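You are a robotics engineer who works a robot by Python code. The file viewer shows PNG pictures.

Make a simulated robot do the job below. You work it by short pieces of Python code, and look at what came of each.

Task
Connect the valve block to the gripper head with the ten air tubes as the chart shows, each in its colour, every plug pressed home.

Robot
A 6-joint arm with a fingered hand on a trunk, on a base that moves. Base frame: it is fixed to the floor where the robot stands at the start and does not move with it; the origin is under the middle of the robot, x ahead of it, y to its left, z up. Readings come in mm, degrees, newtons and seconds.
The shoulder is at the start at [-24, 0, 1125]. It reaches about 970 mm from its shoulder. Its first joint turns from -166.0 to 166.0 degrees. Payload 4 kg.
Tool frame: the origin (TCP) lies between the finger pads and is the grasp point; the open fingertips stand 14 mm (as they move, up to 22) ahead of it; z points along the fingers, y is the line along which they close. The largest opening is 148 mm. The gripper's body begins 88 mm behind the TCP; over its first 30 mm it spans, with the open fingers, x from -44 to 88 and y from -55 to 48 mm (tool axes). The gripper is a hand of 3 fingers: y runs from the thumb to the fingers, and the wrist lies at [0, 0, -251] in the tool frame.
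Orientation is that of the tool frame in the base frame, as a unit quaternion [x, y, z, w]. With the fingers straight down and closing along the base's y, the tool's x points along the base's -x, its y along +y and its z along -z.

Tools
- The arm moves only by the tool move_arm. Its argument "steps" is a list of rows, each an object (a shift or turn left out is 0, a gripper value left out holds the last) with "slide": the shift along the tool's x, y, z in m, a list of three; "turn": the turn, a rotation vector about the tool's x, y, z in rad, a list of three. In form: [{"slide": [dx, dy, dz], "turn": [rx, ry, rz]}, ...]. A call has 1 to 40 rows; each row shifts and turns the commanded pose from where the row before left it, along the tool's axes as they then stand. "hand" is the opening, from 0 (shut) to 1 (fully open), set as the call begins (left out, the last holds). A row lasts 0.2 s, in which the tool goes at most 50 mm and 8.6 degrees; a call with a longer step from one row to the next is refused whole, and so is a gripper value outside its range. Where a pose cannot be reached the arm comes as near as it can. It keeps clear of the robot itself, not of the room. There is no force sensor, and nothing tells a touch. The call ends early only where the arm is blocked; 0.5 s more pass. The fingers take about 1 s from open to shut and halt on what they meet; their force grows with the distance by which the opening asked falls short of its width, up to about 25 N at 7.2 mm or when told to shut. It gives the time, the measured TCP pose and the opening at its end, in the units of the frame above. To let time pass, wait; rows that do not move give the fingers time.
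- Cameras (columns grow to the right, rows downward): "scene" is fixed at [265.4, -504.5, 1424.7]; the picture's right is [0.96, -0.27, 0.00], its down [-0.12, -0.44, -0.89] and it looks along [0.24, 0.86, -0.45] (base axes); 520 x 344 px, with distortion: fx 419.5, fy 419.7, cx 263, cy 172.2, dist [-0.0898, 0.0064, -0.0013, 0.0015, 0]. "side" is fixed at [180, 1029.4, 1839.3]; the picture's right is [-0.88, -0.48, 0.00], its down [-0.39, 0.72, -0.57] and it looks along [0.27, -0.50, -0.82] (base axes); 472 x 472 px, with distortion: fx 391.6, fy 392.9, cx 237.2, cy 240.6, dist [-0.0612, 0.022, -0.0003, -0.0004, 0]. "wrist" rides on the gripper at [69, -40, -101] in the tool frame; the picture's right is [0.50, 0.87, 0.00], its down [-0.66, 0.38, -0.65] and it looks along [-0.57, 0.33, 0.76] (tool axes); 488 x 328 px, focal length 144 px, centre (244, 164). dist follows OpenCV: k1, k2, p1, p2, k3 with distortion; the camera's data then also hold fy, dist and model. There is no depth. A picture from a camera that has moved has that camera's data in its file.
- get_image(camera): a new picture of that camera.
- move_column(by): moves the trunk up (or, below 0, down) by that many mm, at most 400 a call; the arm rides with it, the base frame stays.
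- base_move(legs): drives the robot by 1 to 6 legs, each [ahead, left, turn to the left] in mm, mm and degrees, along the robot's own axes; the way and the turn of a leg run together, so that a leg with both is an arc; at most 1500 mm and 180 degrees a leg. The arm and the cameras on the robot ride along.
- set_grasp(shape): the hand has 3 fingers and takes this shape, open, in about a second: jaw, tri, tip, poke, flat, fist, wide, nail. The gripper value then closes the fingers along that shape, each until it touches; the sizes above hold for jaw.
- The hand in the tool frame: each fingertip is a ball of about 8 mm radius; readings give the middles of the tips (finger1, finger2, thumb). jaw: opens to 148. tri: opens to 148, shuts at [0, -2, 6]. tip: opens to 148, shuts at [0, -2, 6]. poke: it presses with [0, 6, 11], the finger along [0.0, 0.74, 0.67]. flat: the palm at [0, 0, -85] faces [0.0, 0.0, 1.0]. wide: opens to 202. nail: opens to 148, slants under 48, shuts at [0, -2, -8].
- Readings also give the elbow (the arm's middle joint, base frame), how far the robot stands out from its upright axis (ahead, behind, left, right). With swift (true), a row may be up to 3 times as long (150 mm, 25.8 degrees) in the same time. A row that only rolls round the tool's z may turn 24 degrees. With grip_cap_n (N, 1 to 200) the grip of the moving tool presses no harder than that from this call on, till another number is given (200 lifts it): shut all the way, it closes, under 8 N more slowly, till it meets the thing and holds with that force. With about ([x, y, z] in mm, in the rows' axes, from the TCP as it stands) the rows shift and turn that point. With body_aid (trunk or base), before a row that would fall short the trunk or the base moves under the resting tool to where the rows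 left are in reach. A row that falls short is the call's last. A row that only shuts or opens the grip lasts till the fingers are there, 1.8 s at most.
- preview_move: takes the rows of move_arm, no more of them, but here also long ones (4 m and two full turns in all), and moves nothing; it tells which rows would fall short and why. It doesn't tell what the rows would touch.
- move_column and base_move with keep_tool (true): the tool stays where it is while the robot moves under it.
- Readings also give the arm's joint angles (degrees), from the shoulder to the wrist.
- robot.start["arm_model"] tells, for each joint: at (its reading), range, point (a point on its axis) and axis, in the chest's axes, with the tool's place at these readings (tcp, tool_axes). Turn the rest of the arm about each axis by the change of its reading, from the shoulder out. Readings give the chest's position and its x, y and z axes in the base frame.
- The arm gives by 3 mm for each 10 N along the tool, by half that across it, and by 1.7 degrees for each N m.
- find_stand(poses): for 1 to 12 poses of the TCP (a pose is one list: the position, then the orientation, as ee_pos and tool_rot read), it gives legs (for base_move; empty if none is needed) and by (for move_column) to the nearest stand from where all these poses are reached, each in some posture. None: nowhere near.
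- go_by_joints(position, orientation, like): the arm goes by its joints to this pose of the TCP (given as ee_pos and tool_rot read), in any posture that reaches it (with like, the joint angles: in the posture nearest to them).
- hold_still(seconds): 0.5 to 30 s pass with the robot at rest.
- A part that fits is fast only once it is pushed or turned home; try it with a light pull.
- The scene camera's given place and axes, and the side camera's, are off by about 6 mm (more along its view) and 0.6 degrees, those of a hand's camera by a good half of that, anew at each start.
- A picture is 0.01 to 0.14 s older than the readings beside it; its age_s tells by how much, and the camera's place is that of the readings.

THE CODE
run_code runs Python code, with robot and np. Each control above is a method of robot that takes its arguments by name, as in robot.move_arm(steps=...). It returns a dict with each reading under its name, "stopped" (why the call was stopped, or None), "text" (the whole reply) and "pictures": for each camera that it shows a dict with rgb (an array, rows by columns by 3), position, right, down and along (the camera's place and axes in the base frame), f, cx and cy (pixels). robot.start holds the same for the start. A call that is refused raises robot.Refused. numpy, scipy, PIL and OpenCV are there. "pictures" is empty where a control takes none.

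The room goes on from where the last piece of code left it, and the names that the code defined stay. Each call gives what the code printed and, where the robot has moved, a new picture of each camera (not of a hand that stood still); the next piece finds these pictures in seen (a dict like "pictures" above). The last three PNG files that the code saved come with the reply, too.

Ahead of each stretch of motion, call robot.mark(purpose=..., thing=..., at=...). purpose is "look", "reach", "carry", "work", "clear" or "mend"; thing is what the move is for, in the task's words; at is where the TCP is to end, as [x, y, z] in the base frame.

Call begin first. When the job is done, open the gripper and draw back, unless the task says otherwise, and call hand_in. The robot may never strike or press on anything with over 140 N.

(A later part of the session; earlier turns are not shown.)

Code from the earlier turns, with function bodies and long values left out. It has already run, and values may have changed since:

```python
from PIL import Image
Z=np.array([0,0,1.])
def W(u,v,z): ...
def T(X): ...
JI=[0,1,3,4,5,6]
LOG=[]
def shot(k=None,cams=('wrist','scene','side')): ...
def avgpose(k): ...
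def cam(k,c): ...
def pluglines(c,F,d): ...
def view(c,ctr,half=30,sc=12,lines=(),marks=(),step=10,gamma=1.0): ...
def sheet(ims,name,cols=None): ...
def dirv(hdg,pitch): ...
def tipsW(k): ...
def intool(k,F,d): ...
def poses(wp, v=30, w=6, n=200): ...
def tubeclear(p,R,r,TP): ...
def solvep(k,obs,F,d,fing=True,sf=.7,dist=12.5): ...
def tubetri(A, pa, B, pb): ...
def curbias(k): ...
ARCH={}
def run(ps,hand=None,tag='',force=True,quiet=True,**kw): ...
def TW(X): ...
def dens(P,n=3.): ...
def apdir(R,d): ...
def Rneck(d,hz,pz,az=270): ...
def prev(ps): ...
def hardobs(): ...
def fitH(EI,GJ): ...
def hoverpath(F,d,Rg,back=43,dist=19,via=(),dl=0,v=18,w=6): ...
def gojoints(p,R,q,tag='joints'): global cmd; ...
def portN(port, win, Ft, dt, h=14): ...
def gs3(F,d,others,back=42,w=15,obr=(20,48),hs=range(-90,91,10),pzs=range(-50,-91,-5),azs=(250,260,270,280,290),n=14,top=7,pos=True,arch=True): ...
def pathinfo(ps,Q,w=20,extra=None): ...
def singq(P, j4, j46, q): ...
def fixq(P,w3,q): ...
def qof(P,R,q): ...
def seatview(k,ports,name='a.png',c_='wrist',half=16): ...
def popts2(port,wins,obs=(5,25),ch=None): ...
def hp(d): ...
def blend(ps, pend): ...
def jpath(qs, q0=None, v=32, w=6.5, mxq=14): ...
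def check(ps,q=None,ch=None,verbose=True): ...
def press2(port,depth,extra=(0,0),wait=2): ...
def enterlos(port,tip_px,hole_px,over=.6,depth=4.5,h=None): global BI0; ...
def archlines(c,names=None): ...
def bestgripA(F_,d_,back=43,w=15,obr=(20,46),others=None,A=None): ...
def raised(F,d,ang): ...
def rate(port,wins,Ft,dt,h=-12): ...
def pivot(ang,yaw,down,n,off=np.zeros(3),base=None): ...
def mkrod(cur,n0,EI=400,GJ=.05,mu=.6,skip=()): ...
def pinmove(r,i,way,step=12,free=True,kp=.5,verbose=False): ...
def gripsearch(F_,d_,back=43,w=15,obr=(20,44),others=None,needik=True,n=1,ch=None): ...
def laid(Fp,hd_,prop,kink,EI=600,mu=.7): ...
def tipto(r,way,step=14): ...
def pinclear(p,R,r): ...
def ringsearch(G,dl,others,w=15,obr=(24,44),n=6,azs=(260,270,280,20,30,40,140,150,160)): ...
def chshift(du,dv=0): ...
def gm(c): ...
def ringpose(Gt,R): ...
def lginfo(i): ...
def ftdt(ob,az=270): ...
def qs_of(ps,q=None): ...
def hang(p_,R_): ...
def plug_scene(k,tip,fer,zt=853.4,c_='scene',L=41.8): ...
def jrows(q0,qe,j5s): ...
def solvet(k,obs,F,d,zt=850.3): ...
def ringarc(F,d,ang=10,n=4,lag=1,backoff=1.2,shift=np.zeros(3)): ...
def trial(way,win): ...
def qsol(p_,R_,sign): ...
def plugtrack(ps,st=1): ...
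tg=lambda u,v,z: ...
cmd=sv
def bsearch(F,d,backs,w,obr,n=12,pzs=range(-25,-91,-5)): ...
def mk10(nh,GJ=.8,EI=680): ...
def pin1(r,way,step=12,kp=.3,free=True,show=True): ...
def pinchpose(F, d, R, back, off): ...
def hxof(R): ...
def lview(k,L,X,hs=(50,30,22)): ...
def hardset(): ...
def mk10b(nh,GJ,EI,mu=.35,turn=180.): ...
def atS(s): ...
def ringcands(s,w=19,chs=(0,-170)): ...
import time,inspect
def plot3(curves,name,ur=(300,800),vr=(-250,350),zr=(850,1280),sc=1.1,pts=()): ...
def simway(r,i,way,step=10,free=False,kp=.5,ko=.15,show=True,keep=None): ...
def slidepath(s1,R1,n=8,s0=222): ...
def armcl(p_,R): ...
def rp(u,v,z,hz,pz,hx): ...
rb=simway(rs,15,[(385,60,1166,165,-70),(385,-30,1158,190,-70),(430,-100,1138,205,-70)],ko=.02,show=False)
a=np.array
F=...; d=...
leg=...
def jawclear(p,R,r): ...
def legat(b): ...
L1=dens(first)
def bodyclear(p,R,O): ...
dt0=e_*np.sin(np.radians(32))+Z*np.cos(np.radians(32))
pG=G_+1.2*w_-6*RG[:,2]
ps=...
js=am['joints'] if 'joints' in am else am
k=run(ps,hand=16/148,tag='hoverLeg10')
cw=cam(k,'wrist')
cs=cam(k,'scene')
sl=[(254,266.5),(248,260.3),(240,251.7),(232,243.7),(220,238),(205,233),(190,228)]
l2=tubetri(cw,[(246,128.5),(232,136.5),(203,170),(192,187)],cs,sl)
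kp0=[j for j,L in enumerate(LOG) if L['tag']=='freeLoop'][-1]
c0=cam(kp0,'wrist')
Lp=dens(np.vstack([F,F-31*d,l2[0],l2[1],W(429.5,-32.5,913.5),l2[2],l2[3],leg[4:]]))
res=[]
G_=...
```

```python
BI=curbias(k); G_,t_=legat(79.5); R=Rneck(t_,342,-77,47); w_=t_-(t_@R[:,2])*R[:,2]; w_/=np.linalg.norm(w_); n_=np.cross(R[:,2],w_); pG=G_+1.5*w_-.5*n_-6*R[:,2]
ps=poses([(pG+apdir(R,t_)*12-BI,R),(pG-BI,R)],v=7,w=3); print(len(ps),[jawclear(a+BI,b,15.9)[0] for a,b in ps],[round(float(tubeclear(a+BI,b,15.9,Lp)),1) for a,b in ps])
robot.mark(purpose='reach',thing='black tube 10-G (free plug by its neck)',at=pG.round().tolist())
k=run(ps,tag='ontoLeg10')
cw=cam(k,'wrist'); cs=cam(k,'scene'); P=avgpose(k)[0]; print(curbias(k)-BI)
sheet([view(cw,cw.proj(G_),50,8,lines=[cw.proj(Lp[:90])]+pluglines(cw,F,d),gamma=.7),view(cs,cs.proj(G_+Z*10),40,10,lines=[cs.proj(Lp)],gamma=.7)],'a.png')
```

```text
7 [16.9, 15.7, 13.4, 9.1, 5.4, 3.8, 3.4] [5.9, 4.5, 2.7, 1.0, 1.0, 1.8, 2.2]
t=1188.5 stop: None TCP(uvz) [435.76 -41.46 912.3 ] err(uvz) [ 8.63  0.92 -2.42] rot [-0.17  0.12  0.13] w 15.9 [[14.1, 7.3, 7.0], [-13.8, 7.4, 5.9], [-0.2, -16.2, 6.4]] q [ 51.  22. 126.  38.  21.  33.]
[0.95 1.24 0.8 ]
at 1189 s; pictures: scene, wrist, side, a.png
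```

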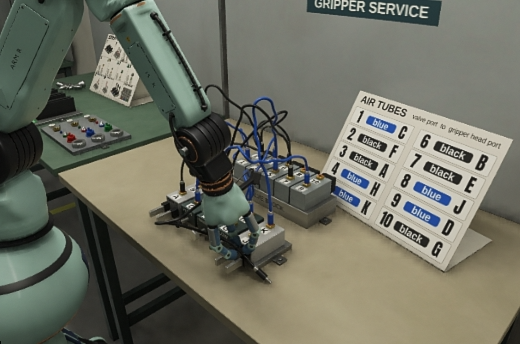

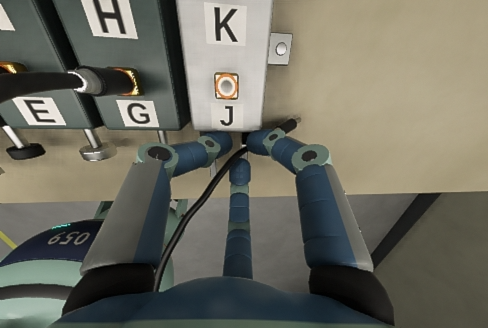

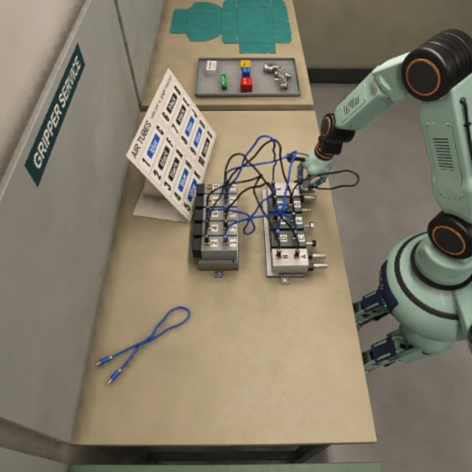

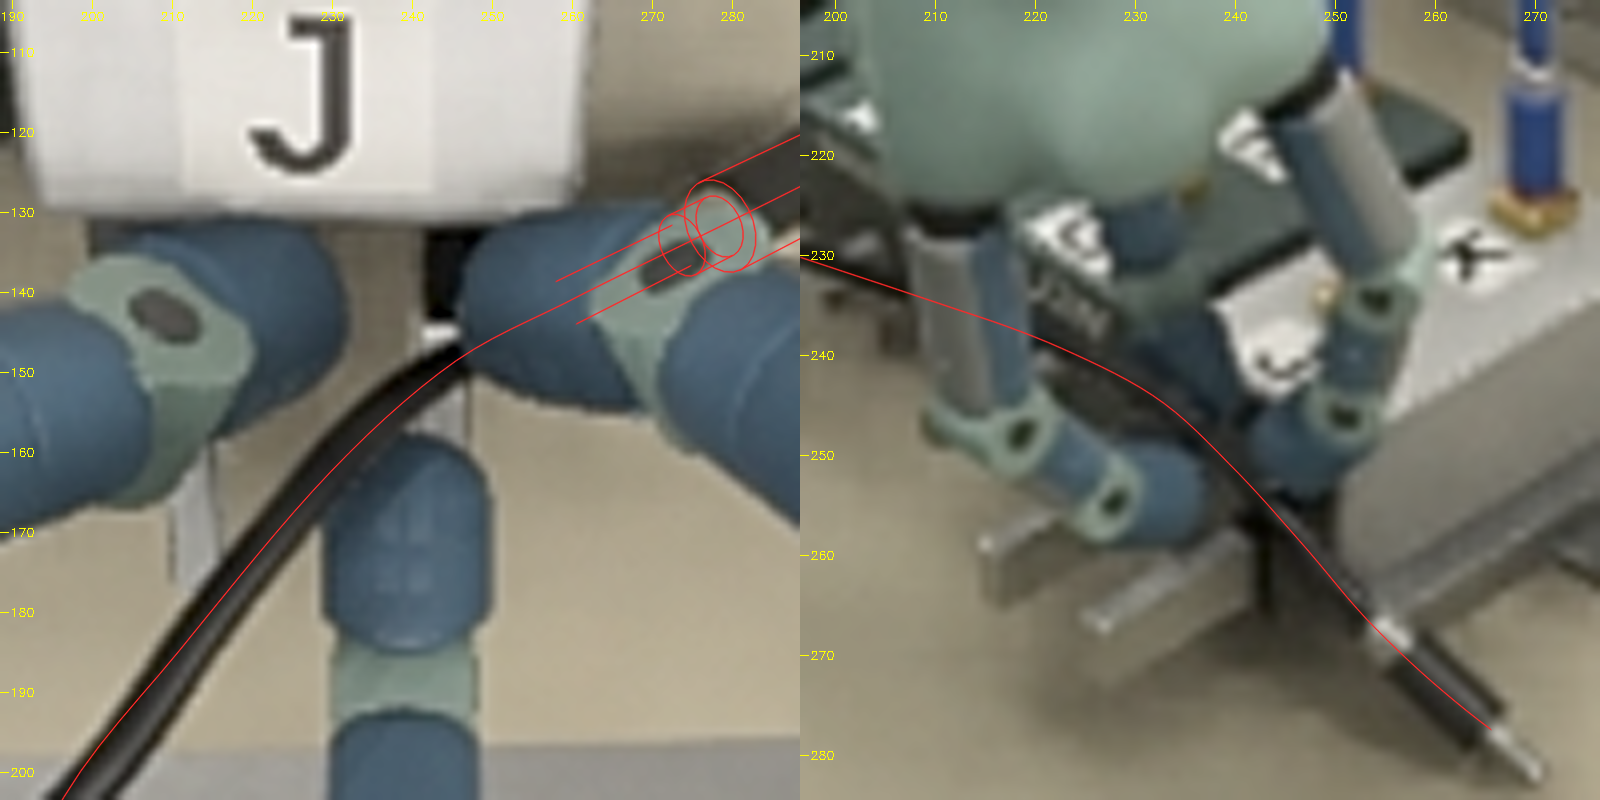

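```python
BI=curbias(k); ps,d2=ringarc(F,t_*.5+d*.5,7,4,2); print([T(a+BI).round(1).tolist() for a,b in ps])
robot.mark(purpose='reach',thing='black tube 10-G (free plug by its neck)',at=(ps[-1][0]+BI).round().tolist())
k=run(ps,hand=6.5/148,tag='ringLeg10',grip_cap_n=12)
cw=cam(k,'wrist'); cs=cam(k,'scene'); P=avgpose(k)[0]
sheet([view(cw,cw.proj(P)+[10,-5],50,8,gamma=.7),view(cs,cs.proj(P-Z*10),40,10,gamma=.7)],'a.png')
```

```text
[[435.3, -41.3, 912.1], [435.3, -41.3, 912.1], [435.1, -42.8, 914.5], [435.0, -44.4, 916.9], [434.8, -46.0, 919.3], [434.7, -47.8, 921.7]]
t=1190.8 stop: None TCP(uvz) [434.83 -49.65 923.5 ] err(uvz) [ 8.26 -0.77 -0.79] rot [-0.22  0.02  0.13] w 14.2 [[7.4, 3.5, 3.9], [-8.7, 5.4, 2.6], [-0.2, -9.5, 3.0]] q [ 52.  21. 124.  35.  23.  35.]
at 1191 s; pictures: scene, wrist, side, a.png
```

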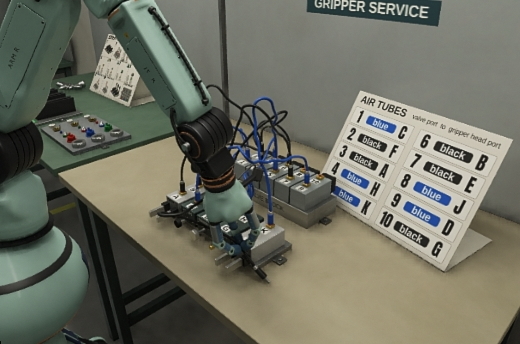

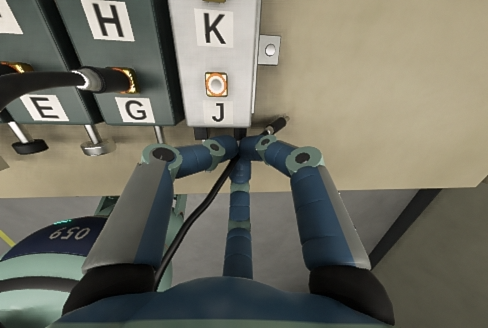

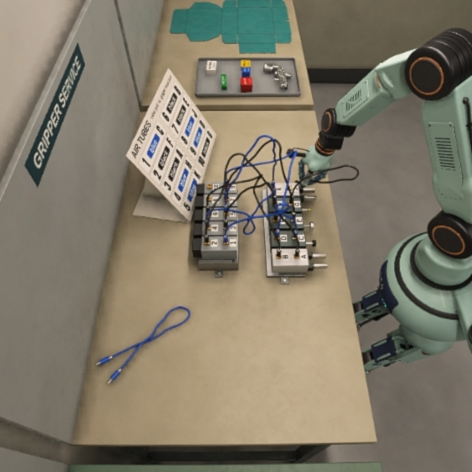

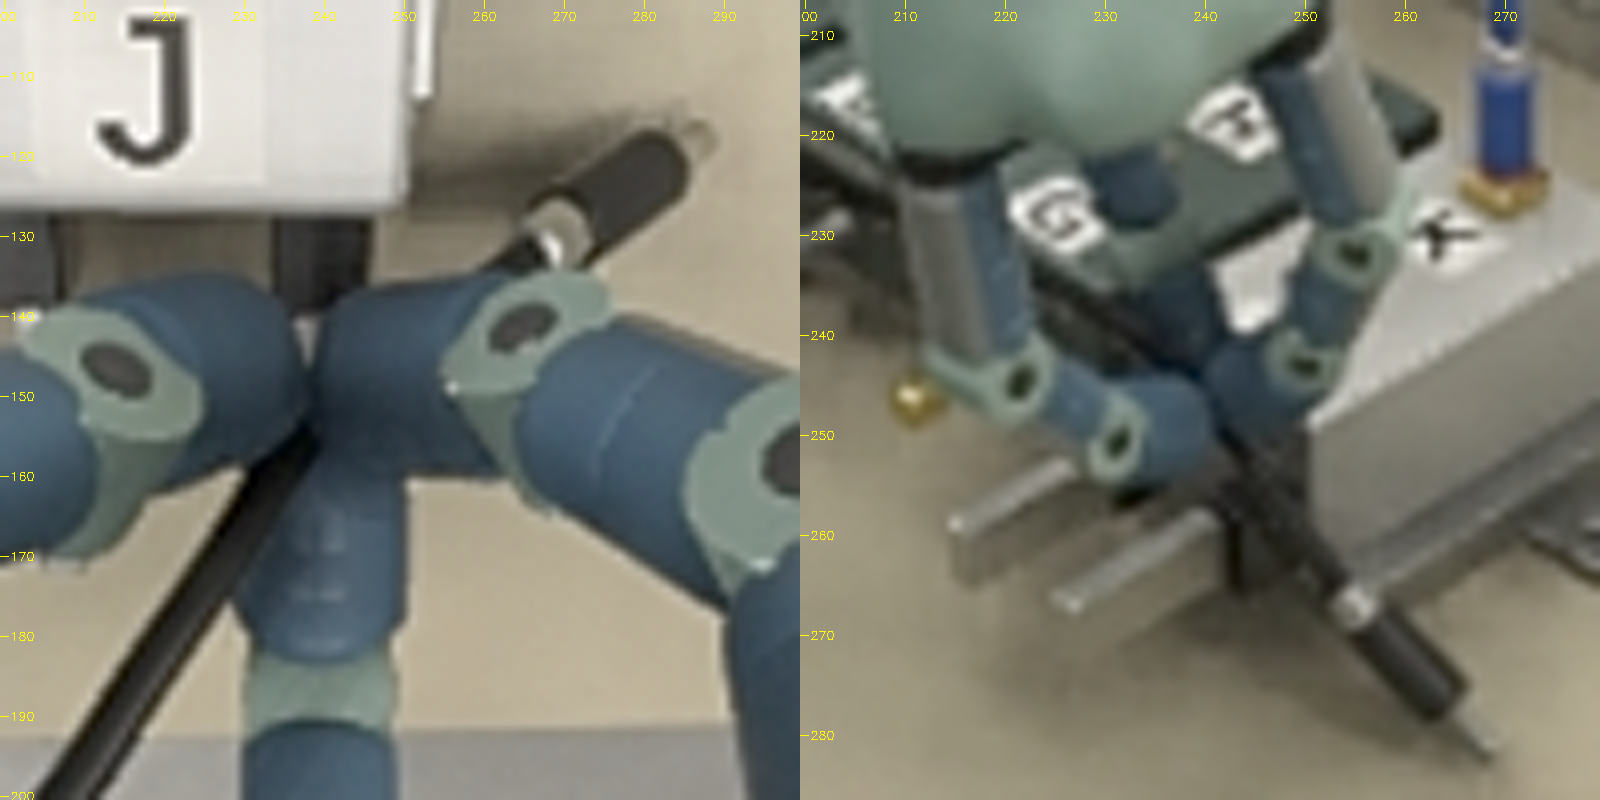

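```python
F,d=solvet(k,[('scene','tip',a([269.3,282.0]),.5),('scene','fer',a([255.3,267.2]),.4),('scene','front',a([264.3,276.8]),.5),('wrist','tip',a([286.6,117.8]),.8),('wrist','front',a([281,121.6]),.8),('wrist','end',a([266,132]),.8)],F,d) if not isinstance(a,np.ndarray) else (None,None)
if F is None:
    ar=np.array; F,d=solvet(k,[('scene','tip',ar([269.3,282.0]),.5),('scene','fer',ar([255.3,267.2]),.4),('scene','front',ar([264.3,276.8]),.5),('wrist','tip',ar([286.6,117.8]),.8),('wrist','front',ar([281,121.6]),.8),('wrist','end',ar([266,132]),.8)],W(450,-106,860),dirv(285,-38))
Gc=tipsW(k).mean(0); print('ring',T(Gc).round(1),np.linalg.norm(F-Gc)); Ft,dt=intool(k,F,d)
for bk in (80,38):
    print('back',bk); rate('10',[15,30,45,195,210,225,240,255,270,285,300],Z*4+bk*dt0,dt0,h=-6 if bk>50 else -14)
```

```text
res [-0.  -0.9 -1.1 -1.8  0.3 -0.6  2.   0.2  1.   0.5 -0.5  0.6 -1.6]
[ 450.  -103.1  860.7] (287, -39)
ring [434.9 -49.  919.9] 81.611448441807
in tool F [23.89 42.9  68.03] d [0.4  0.57 0.71] a' 46 az 55
back 80
15 {} (42.1, 'plug9', 'f0.5') [[35, 32, 82, 41, 45, 164], [35, 32, 82, -139, -45, -16]]
30 {} (44.9, 'plug9', 'f0.4') [[37, 37, 73, 41, 57, 152], [37, 37, 73, -139, -57, -28]]
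45 {} (48.3, 'plug9', 'f0.2') [[38, 43, 62, 39, 69, 143], [38, 43, 62, -141, -70, -37]]
195 no reach
210 no reach
225 no reach
240 {} (56.3, 'plug9', 'f2.0') [[15, 56, 34, -29, 92, -13], [15, 56, 34, 151, -92, 167]]
255 {'2F': (3, 64), '6B': (-1, 72)} (56.7, 'plug9', 'f2.0') [[14, 46, 54, -31, 76, -21], [14, 46, 54, 149, -76, 159]]
270 {'2F': (-3, 46), '6B': (-3, 61)} (57.3, 'plug9', 'f0.0') [[15, 39, 67, -33, 62, -30], [15, 39, 67, 147, -62, 150]]
285 {'5K': (-3, 57), '2F': (-2, 30), '7E': (1, 71), '6B': (3, 53)} (54.3, 'plug9', 'f0.0') [[16, 34, 77, -34, 50, -41], [16, 34, 77, 146, -50, 139]]
300 {'5K': (-8, 37), '2F': (-6, 16), '7E': (-22, 55)} (51.3, 'plug7', 'f0.7') [[18, 30, 85, -31, 38, -57], [18, 30, 85, 149, -38, 123]]
back 38
15 {'5K': (30, 7), '9D': (2, 52)} (0.7, 'plug9', 'f0.8') [[35, 36, 84, 46, 41, 159], [35, 36, 84, -134, -41, -21]]
30 {} (10.8, 'plug9', 'f0.7') [[37, 40, 76, 44, 52, 148], [37, 40, 76, -136, -52, -32]]
45 {} (17.6, '10', 'f0.0') [[37, 46, 65, 41, 65, 139], [37, 46, 65, -139, -65, -41]]
195 no reach
210 no reach
225 no reach
240 {'6B': (-22, 54)} (17.8, '10', 'f0.0') [[15, 57, 40, -29, 86, -10], [15, 57, 40, 151, -86, 170]]
255 {'5K': (2, 71), '2F': (-4, 45), '6B': (-1, 37)} (18.2, '10', 'f0.0') [[14, 48, 57, -32, 71, -17], [14, 48, 57, 148, -71, 163]]
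270 {'5K': (-15, 52), '2F': (6, 24), '6B': (5, 24)} (18.4, '10', 'f0.0') [[14, 42, 70, -35, 57, -26], [14, 42, 70, 145, -57, 154]]
285 {'5K': (-1, 33), '2F': (5, 4), '7E': (2, 38)} (18.2, '10', 'f0.0') [[16, 37, 80, -37, 45, -36], [16, 37, 80, 143, -45, 144]]
300 {'5K': (9, 15), '2F': (-3, -13), '7E': (0, 21)} (11.1, 'plug7', 'f0.11') [[18, 33, 87, -36, 33, -51], [18, 33, 87, 144, -33, 129]]
at 1191 s; pictures: none, as the robot has not moved
```

```python
rc=simway(rb,15,[(480,-115,1118,210,-70),(460,-100,1100,210,-70),(400,-50,1085,230,-70),(330,10,1030,200,-55),(310,35,990,330,-40)],ko=.02,show=False,free=True)
print(rc.X()[[4,8,12,14,16,20,24,27,28]].round().astype(int).tolist())
outs={}
for nm,way in {'w40':[(470,-130,930,275,-60),(590,-140,990,250,-80),(700,-60,1000,225,-88),(738,-8,990,220,-89),(738,-8,958,220,-89)],
               'w250':[(470,-130,930,300,-60),(590,-140,990,350,-80),(700,-60,1000,410,-88),(738,-8,990,430,-89),(738,-8,958,430,-89)]}.items():
    r_=pin1(rc,way,free=False); outs[nm]=TW(r_.X()); print(nm,'moment',r_.M[1][0].round(1),'force',r_.M[1][1].round(2),r_.X()[[20,22,24,25,26,27]].round().astype(int).tolist())
plot3({**outs,'5K':ARCH['5K'],'9D':ARCH['9D'],'7E':ARCH['7E'],'2F':ARCH['2F']},'a.png',ur=(400,850),vr=(-250,200),zr=(850,1250))
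```

```text
(310, 35, 990, 330, -40) held [ 458. -130.  858.] (307, -21) tan (336, -45) F 0.03
      -> [ 457. -127.  856.] (306, -12) kink [295.  59. 974.] step 0.00
[[461, 33, 994], [389, 36, 1010], [315, 41, 996], [295, 59, 974], [316, 57, 947], [362, 3, 911], [406, -56, 878], [439, -102, 862], [465, -139, 853]]
(738, -8, 958, 220, -89) held: F 0.19 kink [ 578.   18. 1156.] [[498, 33, 1001], [535, 36, 1066], [574, 40, 1130], [593, -5, 1136], [660, -5, 1092], [719, -6, 1040]]
w40 moment [ -0.6 -10.5   2.3] force [-0.04 -0.01  0.18] [[660, -5, 1092], [692, -6, 1069], [719, -6, 1040], [729, -7, 1022], [736, -7, 1003], [738, -8, 984]]
(738, -8, 958, 430, -89) held: F 0.19 kink [ 581.   20. 1158.] [[498, 31, 1001], [535, 32, 1066], [576, 38, 1129], [598, -6, 1143], [662, -10, 1095], [719, -9, 1040]]
w250 moment [ 0.3 -9.9  0.3] force [-0.04 -0.01  0.18] [[662, -10, 1095], [693, -10, 1070], [719, -9, 1040], [729, -9, 1022], [735, -9, 1003], [738, -8, 984]]
at 1191 s; pictures: a.png
```

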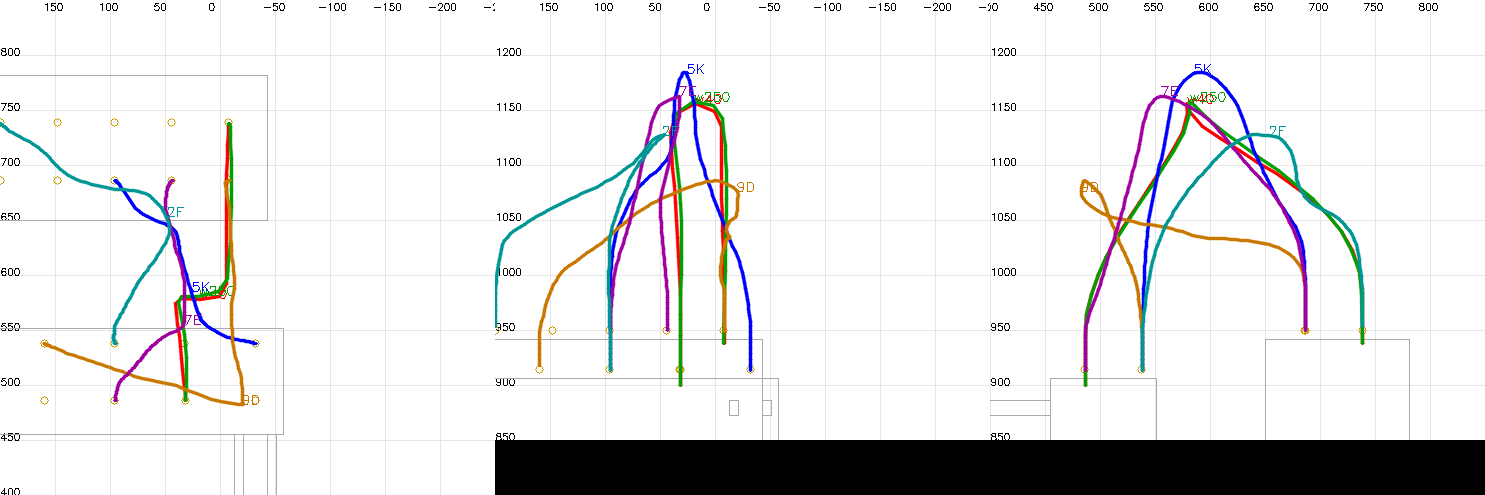

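```python
BI=curbias(k); e_=np.array([np.cos(np.radians(42)),np.sin(np.radians(42)),0]); dt0=e_*np.sin(np.radians(33))+Z*np.cos(np.radians(33)); Ft0=Z*4+81*dt0
pe,Re=portN('10',255,Ft0,dt0,h=16); print(T(pe).round(),hp(Re[:,2]),hxof(Re))
ps=poses([rp(440,-85,965,335,-79,-28),rp(505,-150,1015,300,-80,15),rp(620,-155,1058,270,-68,65),(pe+(W(-8,-45,6)-W(0,0,0))-BI,Re)],v=28,w=7); Q=qs_of(ps)
print(np.round(Q[::3]).astype(int).tolist()); pathinfo(ps,Q,6); print([T(a_+BI+b@(Ft0+14*dt0)).round().astype(int).tolist() for a_,b in ps[::2]]); prev(ps)
```

```text
[ 739.   -6. 1064.] (255, -57) 112.05799981556461
[[53, 20, 122, 31, 25, 38], [54, 20, 109, 15, 38, 47], [52, 23, 99, 10, 43, 32], [48, 26, 92, 3, 47, 20], [43, 27, 85, -6, 50, 12], [38, 31, 77, -14, 53, 1], [32, 37, 66, -20, 61, -13], [25, 41, 58, -26, 68, -25], [19, 46, 50, -31, 77, -37]]
rows 26 hard [15, 37, 61, 80, 92, 101, 109, 112, 115, 117, 121, 125, 131, 137, 144, 144, 138, 131, 122, 112, 104, 96, 90, 85, 84, 84]
tubes [0, 20, 35, 39, 44, 50, 55, 60, 63, 56, 50, 44, 41, 39, 39, 40, 40, 39, 35, 26, 16, 7, 2, -1, -1, 0]
tcp [[435, -57, 935], [441, -92, 977], [460, -122, 998], [479, -139, 1008], [501, -149, 1019], [528, -151, 1033], [558, -152, 1046], [589, -152, 1057], [621, -153, 1064], [652, -143, 1066], [681, -118, 1068], [708, -85, 1069], [728, -56, 1070]]
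[[469, -111, 860], [472, -147, 902], [499, -173, 923], [526, -183, 934], [553, -185, 944], [583, -180, 957], [613, -176, 968], [642, -171, 976], [669, -165, 978], [691, -149, 976], [708, -120, 974], [721, -86, 972], [729, -57, 971]]
preview: every row is in reach | fingertips at the last pose, as now bent (base frame): [[659.0, 318.0, 1062.0], [673.0, 312.0, 1068.0], [657.0, 305.0, 1070.0]]
at 1191 s; pictures: scene, wrist, side
```

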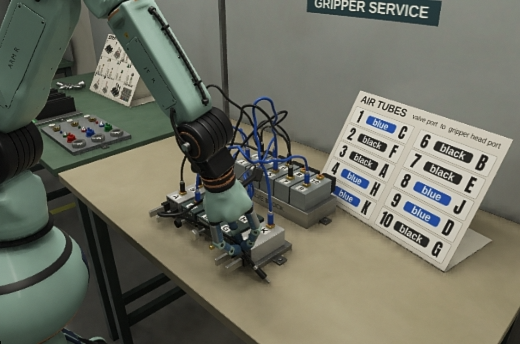

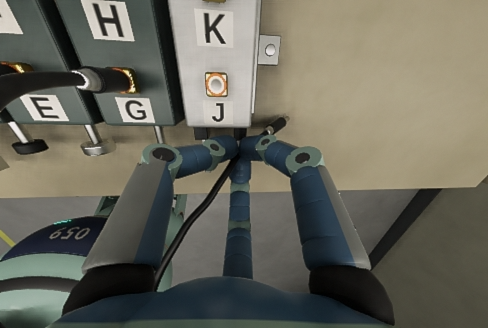

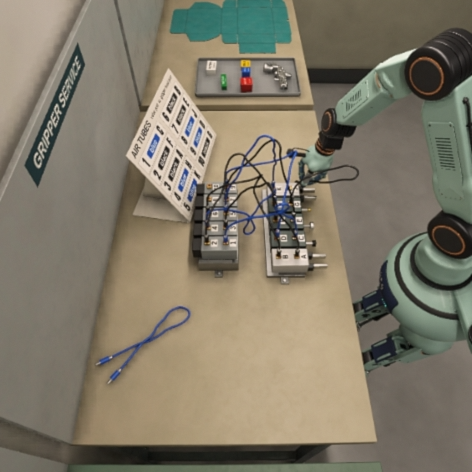

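```python
robot.mark(purpose='carry',thing='black tube 10-G, plug to port 10',at=pe.round().tolist())
ps10=ps; k=run(ps[:22],tag='carry10a')
cw=cam(k,'wrist'); cs=cam(k,'scene'); P=avgpose(k)[0]
sheet([view(cw,cw.proj(P)+[5,-10],50,8,gamma=.7),view(cs,cs.proj(P-Z*30),50,8,gamma=.7)],'a.png')
```

```text
t=1195.8 stop: None TCP(uvz) [ 693.44 -102.12 1067.6 ] err(uvz) [ 6.58  0.08 -2.51] rot [-0.41 -0.13  0.16] w 11.6 [[4.6, 3.3, 3.5], [-8.7, 5.5, 3.8], [0.0, -10.3, 4.8]] q [ 25.  41.  59. -26.  68. -25.]
at 1196 s; pictures: scene, wrist, side, a.png
```

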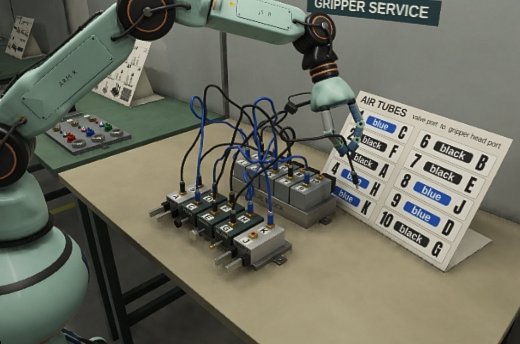

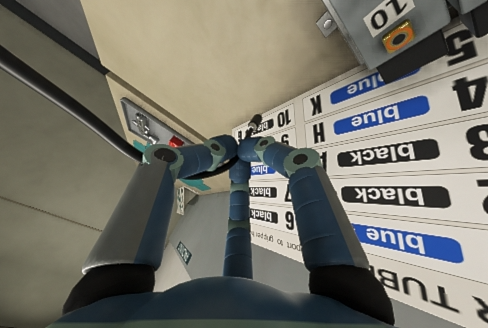

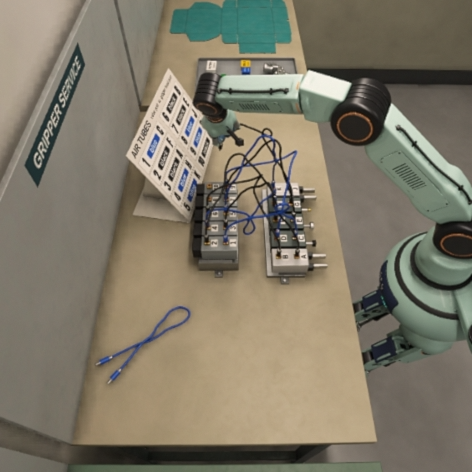

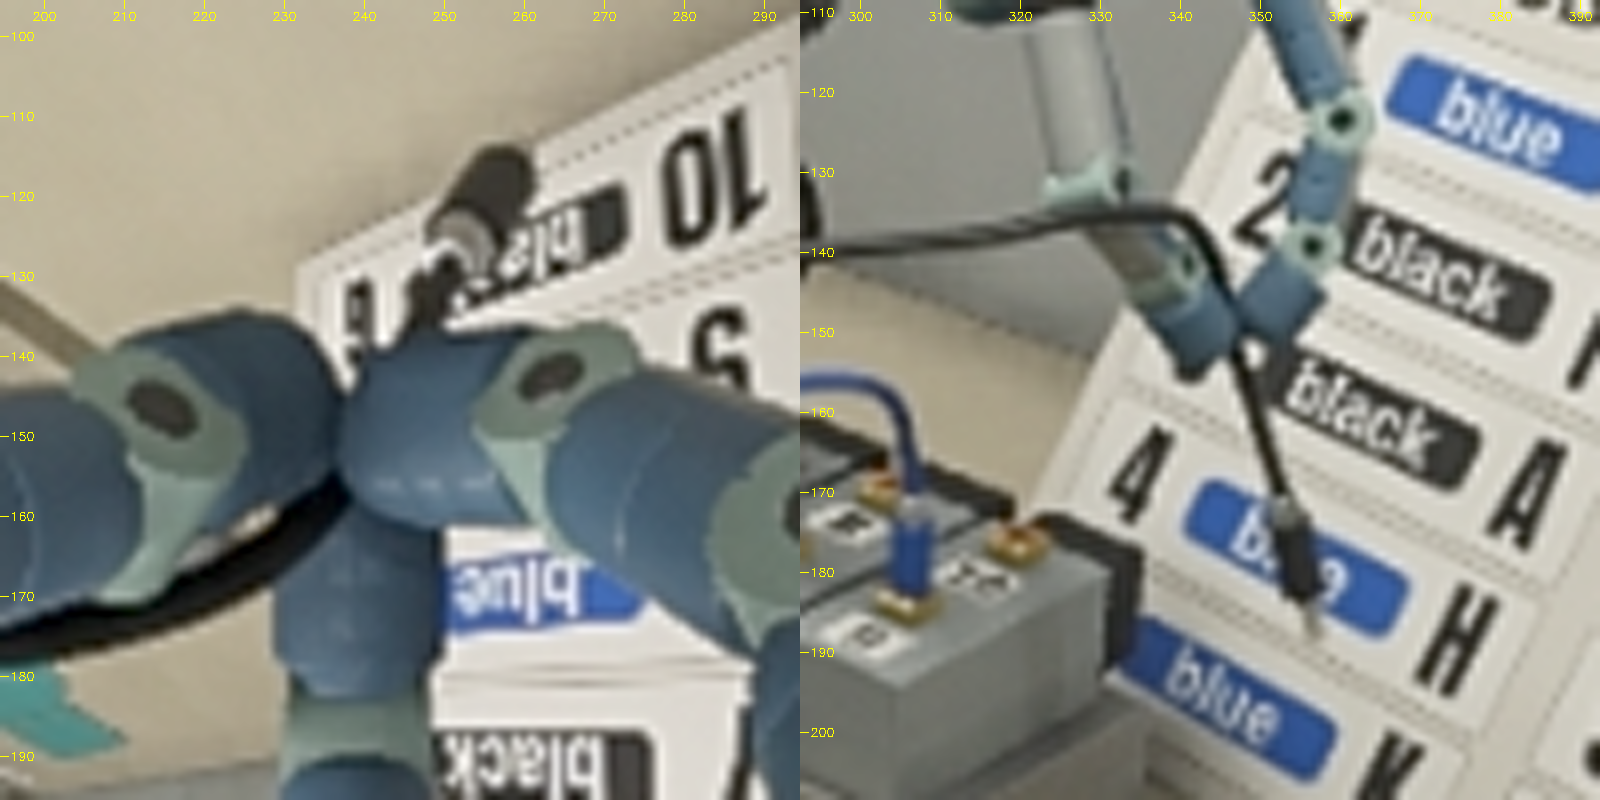

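```python
ar=np.array; cd=cam(k,'side')
F,d=solvep(k,[('scene','tip',ar([357,188.5]),.5),('scene','fer',ar([353,173]),.5),('scene','front',ar([355.6,183]),.5),('wrist','front',ar([257.5,117]),.7),('wrist','end',ar([250,127.5]),.7)],P+dirv(0,-65)*80,dirv(0,-65),fing=False)
Gc=tipsW(k).mean(0); print(T(F).round(1),hp(d),'ring',T(Gc).round(1),np.linalg.norm(F-Gc),hp((F-Gc)/np.linalg.norm(F-Gc))); Ft,dt=intool(k,F,d); print(hp(avgpose(k)[1][:,2]),hxof(avgpose(k)[1]))
sheet([view(cs,(285,160),80,6,gamma=.7),view(cd,(255,160),55,8,gamma=.7)],'a.png')
```

```text
res [ 0.   0.5 -0.6 -0.8 -0.   0.8  0.6  0.4 -0.4  0.2]
[ 705.2 -132.   986.3] (310, -72) ring [ 693.4 -105.  1065.4] 84.3825615026382 (293, -70)
in tool F [ 8.77 20.04 85.25] d [0.18 0.32 0.93] a' 68 az 60
(260, -61) 96.50611132309314
at 1196 s; pictures: a.png
```

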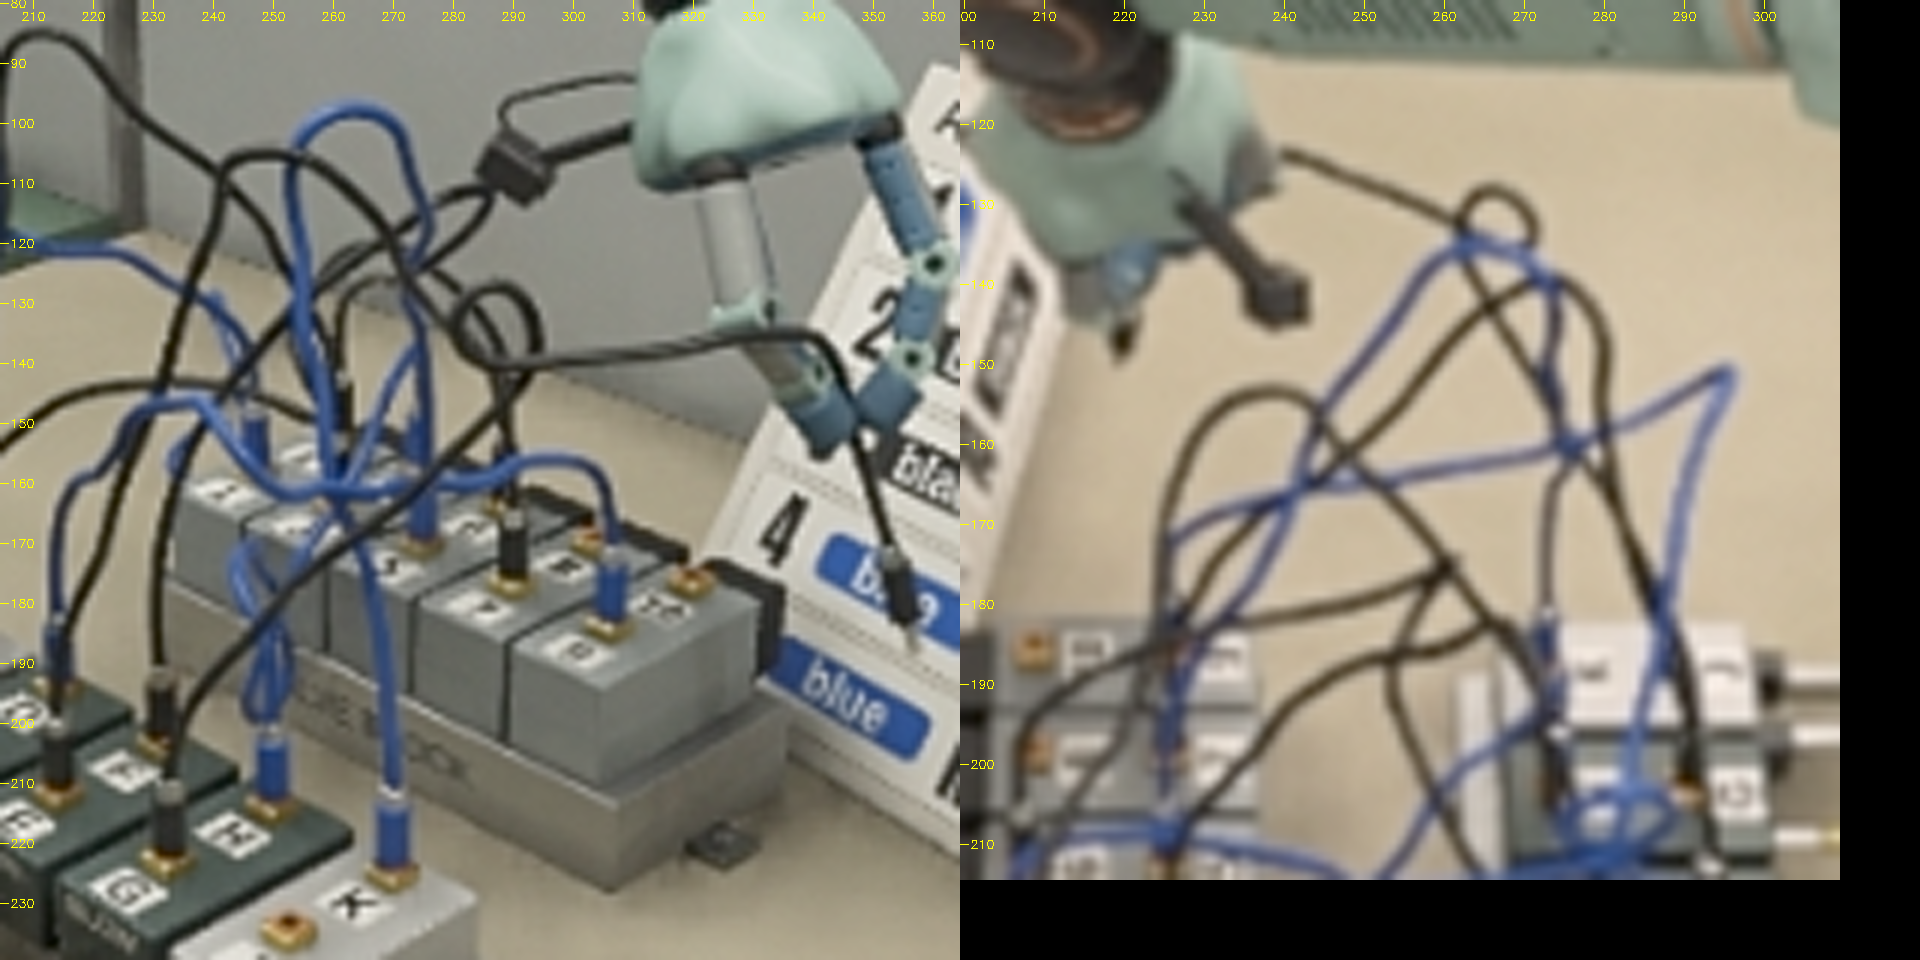

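```python
sheet([view(cs,(289,136),16,26,gamma=.8,step=2),view(cd,(265,134),16,26,gamma=.8,step=2)],'a.png')
Image.fromarray(view(cw,(100,100),100,5,gamma=.7,step=20)).save('b.png')
```

```text
at 1196 s; pictures: a.png, b.png
```

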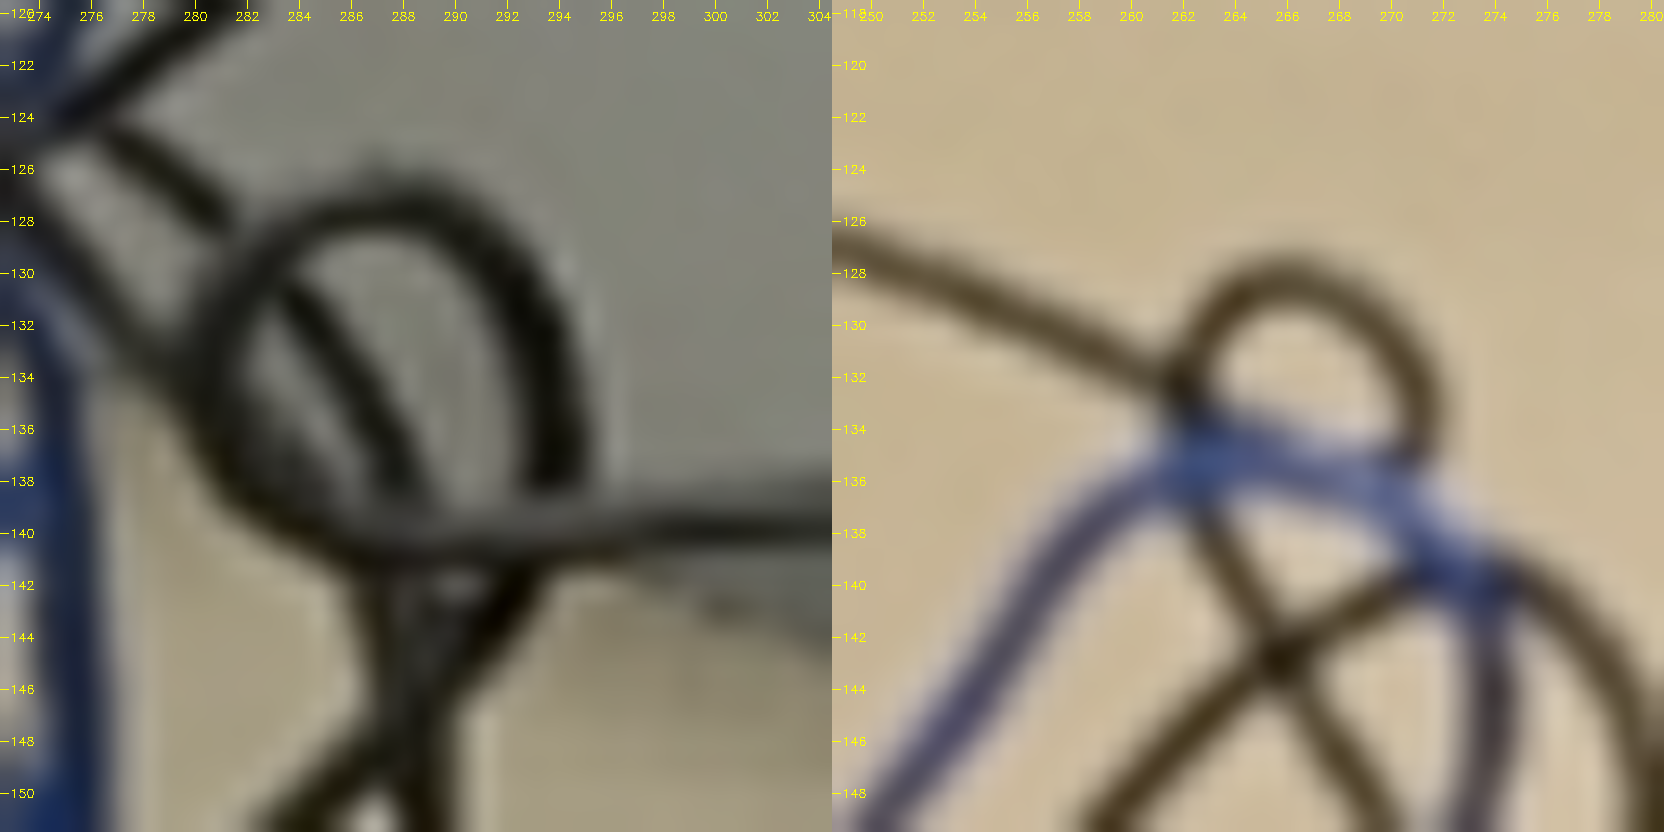

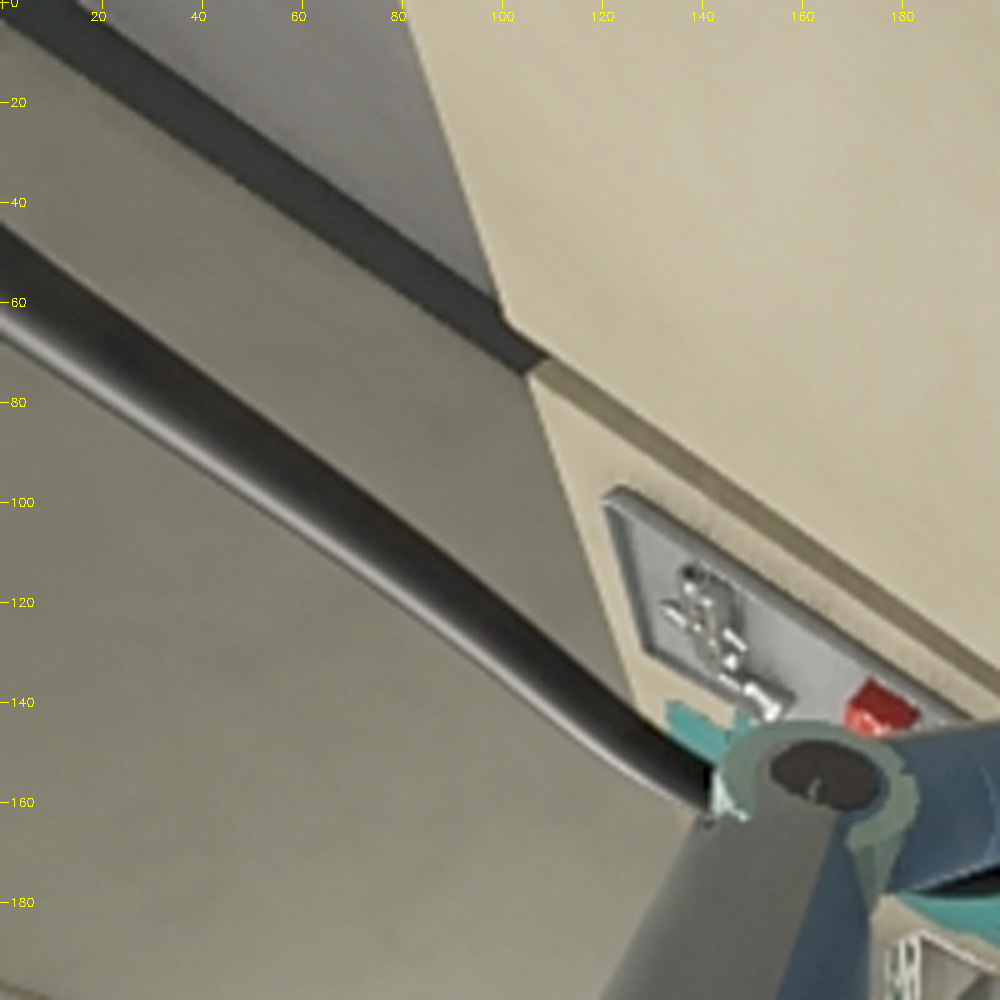

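```python
BI=curbias(k)
ps=poses([rp(615,-150,1045,272,-68,62),rp(510,-150,990,305,-78,10),rp(452,-118,934,330,-77,-18),rp(439,-100,913,332,-76,-22)],v=28,w=7); Q=qs_of(ps)
print(np.round(Q[::3]).astype(int).tolist()); pathinfo(ps,Q,6); print([jawclear(a_+BI,b,16)[0] for a_,b in ps[-5:]]); prev(ps)
robot.mark(purpose='mend',thing='black tube 10-G (stand the plug on the table for a short grip)',at=(ps[-1][0]+BI).round().tolist())
k=run(ps,tag='back10')
cw=cam(k,'wrist'); cs=cam(k,'scene'); cd=cam(k,'side'); P=avgpose(k)[0]
sheet([view(cw,cw.proj(P)+[15,-5],60,7,gamma=.7),view(cs,cs.proj(P-Z*10),60,7,gamma=.7)],'a.png')
```

```text
[[26, 40, 60, -25, 67, -23], [32, 35, 70, -20, 58, -9], [37, 30, 80, -15, 50, 5], [42, 28, 87, -8, 46, 16], [47, 27, 93, 2, 42, 24], [52, 26, 101, 12, 37, 31], [55, 25, 114, 26, 27, 33]]
rows 21 hard [97, 102, 108, 115, 122, 128, 133, 128, 121, 115, 109, 104, 100, 96, 93, 89, 77, 60, 39, 24, 19]
tubes [8, 14, 22, 29, 33, 36, 38, 38, 38, 39, 42, 46, 50, 56, 60, 59, 55, 48, 39, 33, 30]
tcp [[687, -107, 1068], [660, -129, 1063], [632, -144, 1056], [604, -148, 1047], [577, -148, 1036], [553, -149, 1023], [527, -149, 1008], [500, -148, 989], [475, -136, 967], [447, -113, 934], [438, -99, 919]]
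[73.5, 57.2, 35.9, 22.3, 17.0]
preview: every row is in reach | fingertips at the last pose, as now bent (base frame): [[437.0, 125.0, 917.0], [424.0, 122.0, 913.0], [431.0, 138.0, 914.0]]
t=1200.4 stop: None TCP(uvz) [437.91 -98.51 918.3 ] err(uvz) [ 7.37  1.2  -2.37] rot [-0.05  0.12 -0.15] w 11.8 [[5.9, 3.2, 2.9], [-8.4, 5.0, 4.1], [0.0, -10.3, 4.8]] q [ 54.  25. 118.  32.  23.  30.]
at 1200 s; pictures: scene, wrist, side, a.png
```

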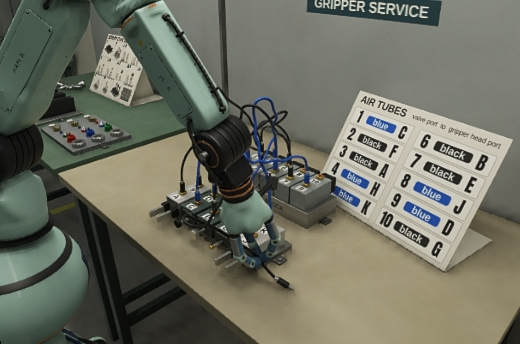

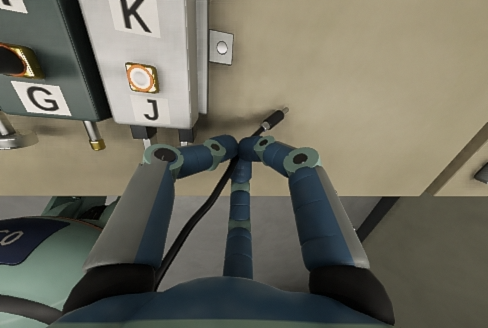

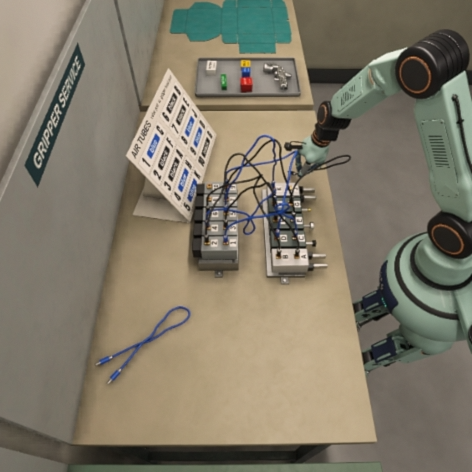

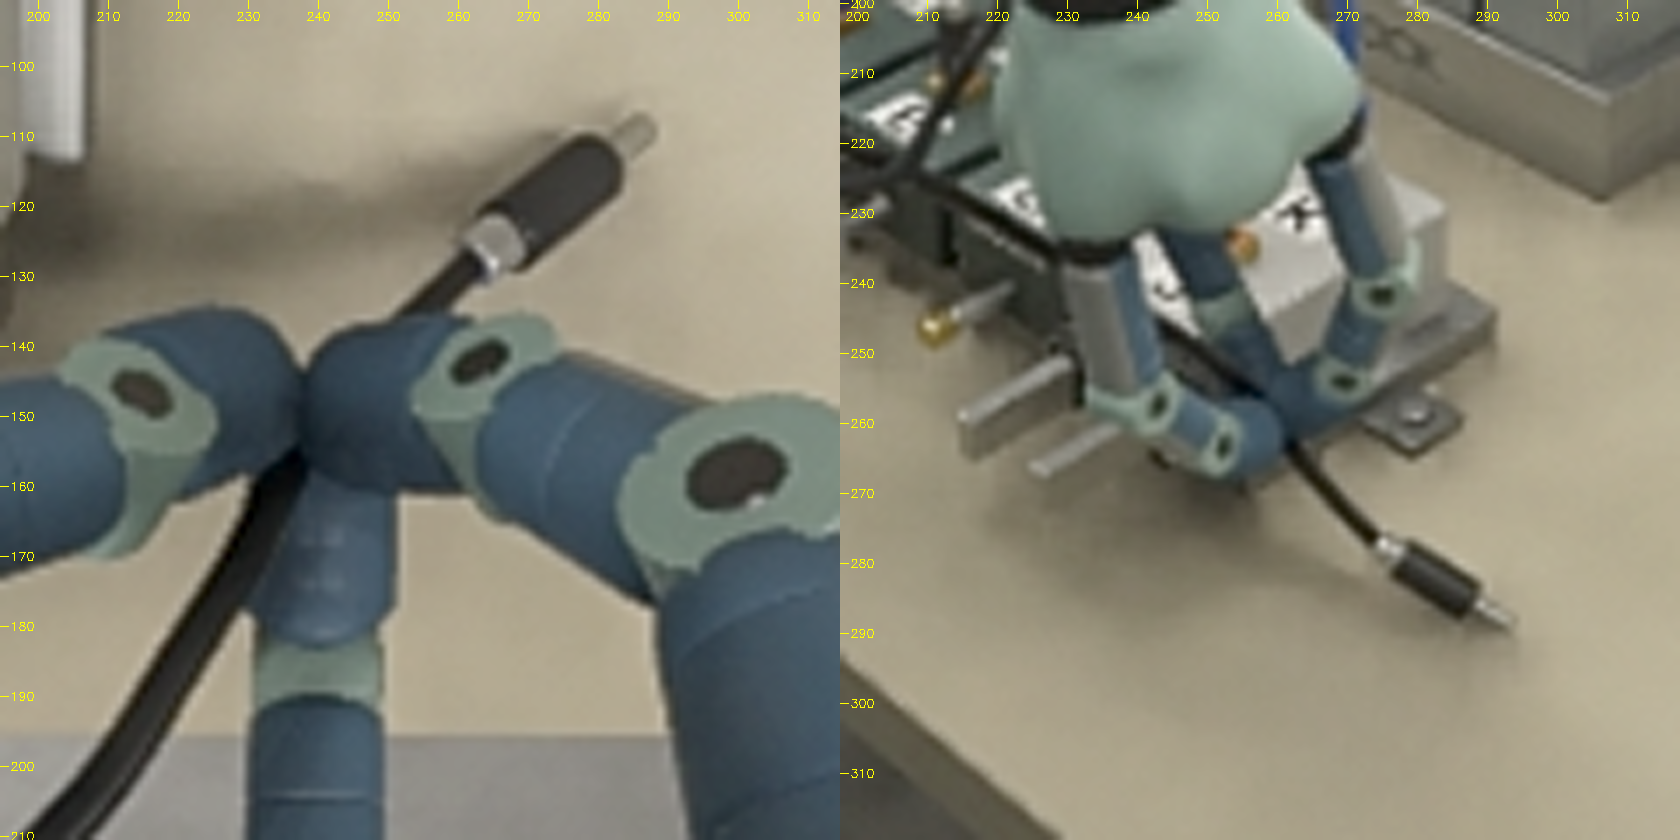

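```python
robot.mark(purpose='clear',thing='black tube 10-G',at=(cmd[0]+BI).round().tolist())
k=run([cmd]*4,hand=17/148,tag='open10t'); time.sleep(1.0); k=shot()
cw=cam(k,'wrist'); cs=cam(k,'scene'); cd=cam(k,'side'); P=avgpose(k)[0]
sheet([view(cw,cw.proj(P)+[15,-5],60,7,gamma=.7),view(cs,cs.proj(P-Z*10),60,7,gamma=.7)],'a.png')
```

```text
t=1201.7 stop: None TCP(uvz) [438.18 -98.66 918.4 ] err(uvz) [ 7.63  1.05 -2.27] rot [-0.06  0.13 -0.04] w 18.4 [[14.4, 8.0, 5.9], [-14.6, 8.8, 5.6], [0.3, -17.5, 5.9]] q [ 54.  25. 118.  32.  23.  30.]
at 1202 s; pictures: scene, wrist, side, a.png
```

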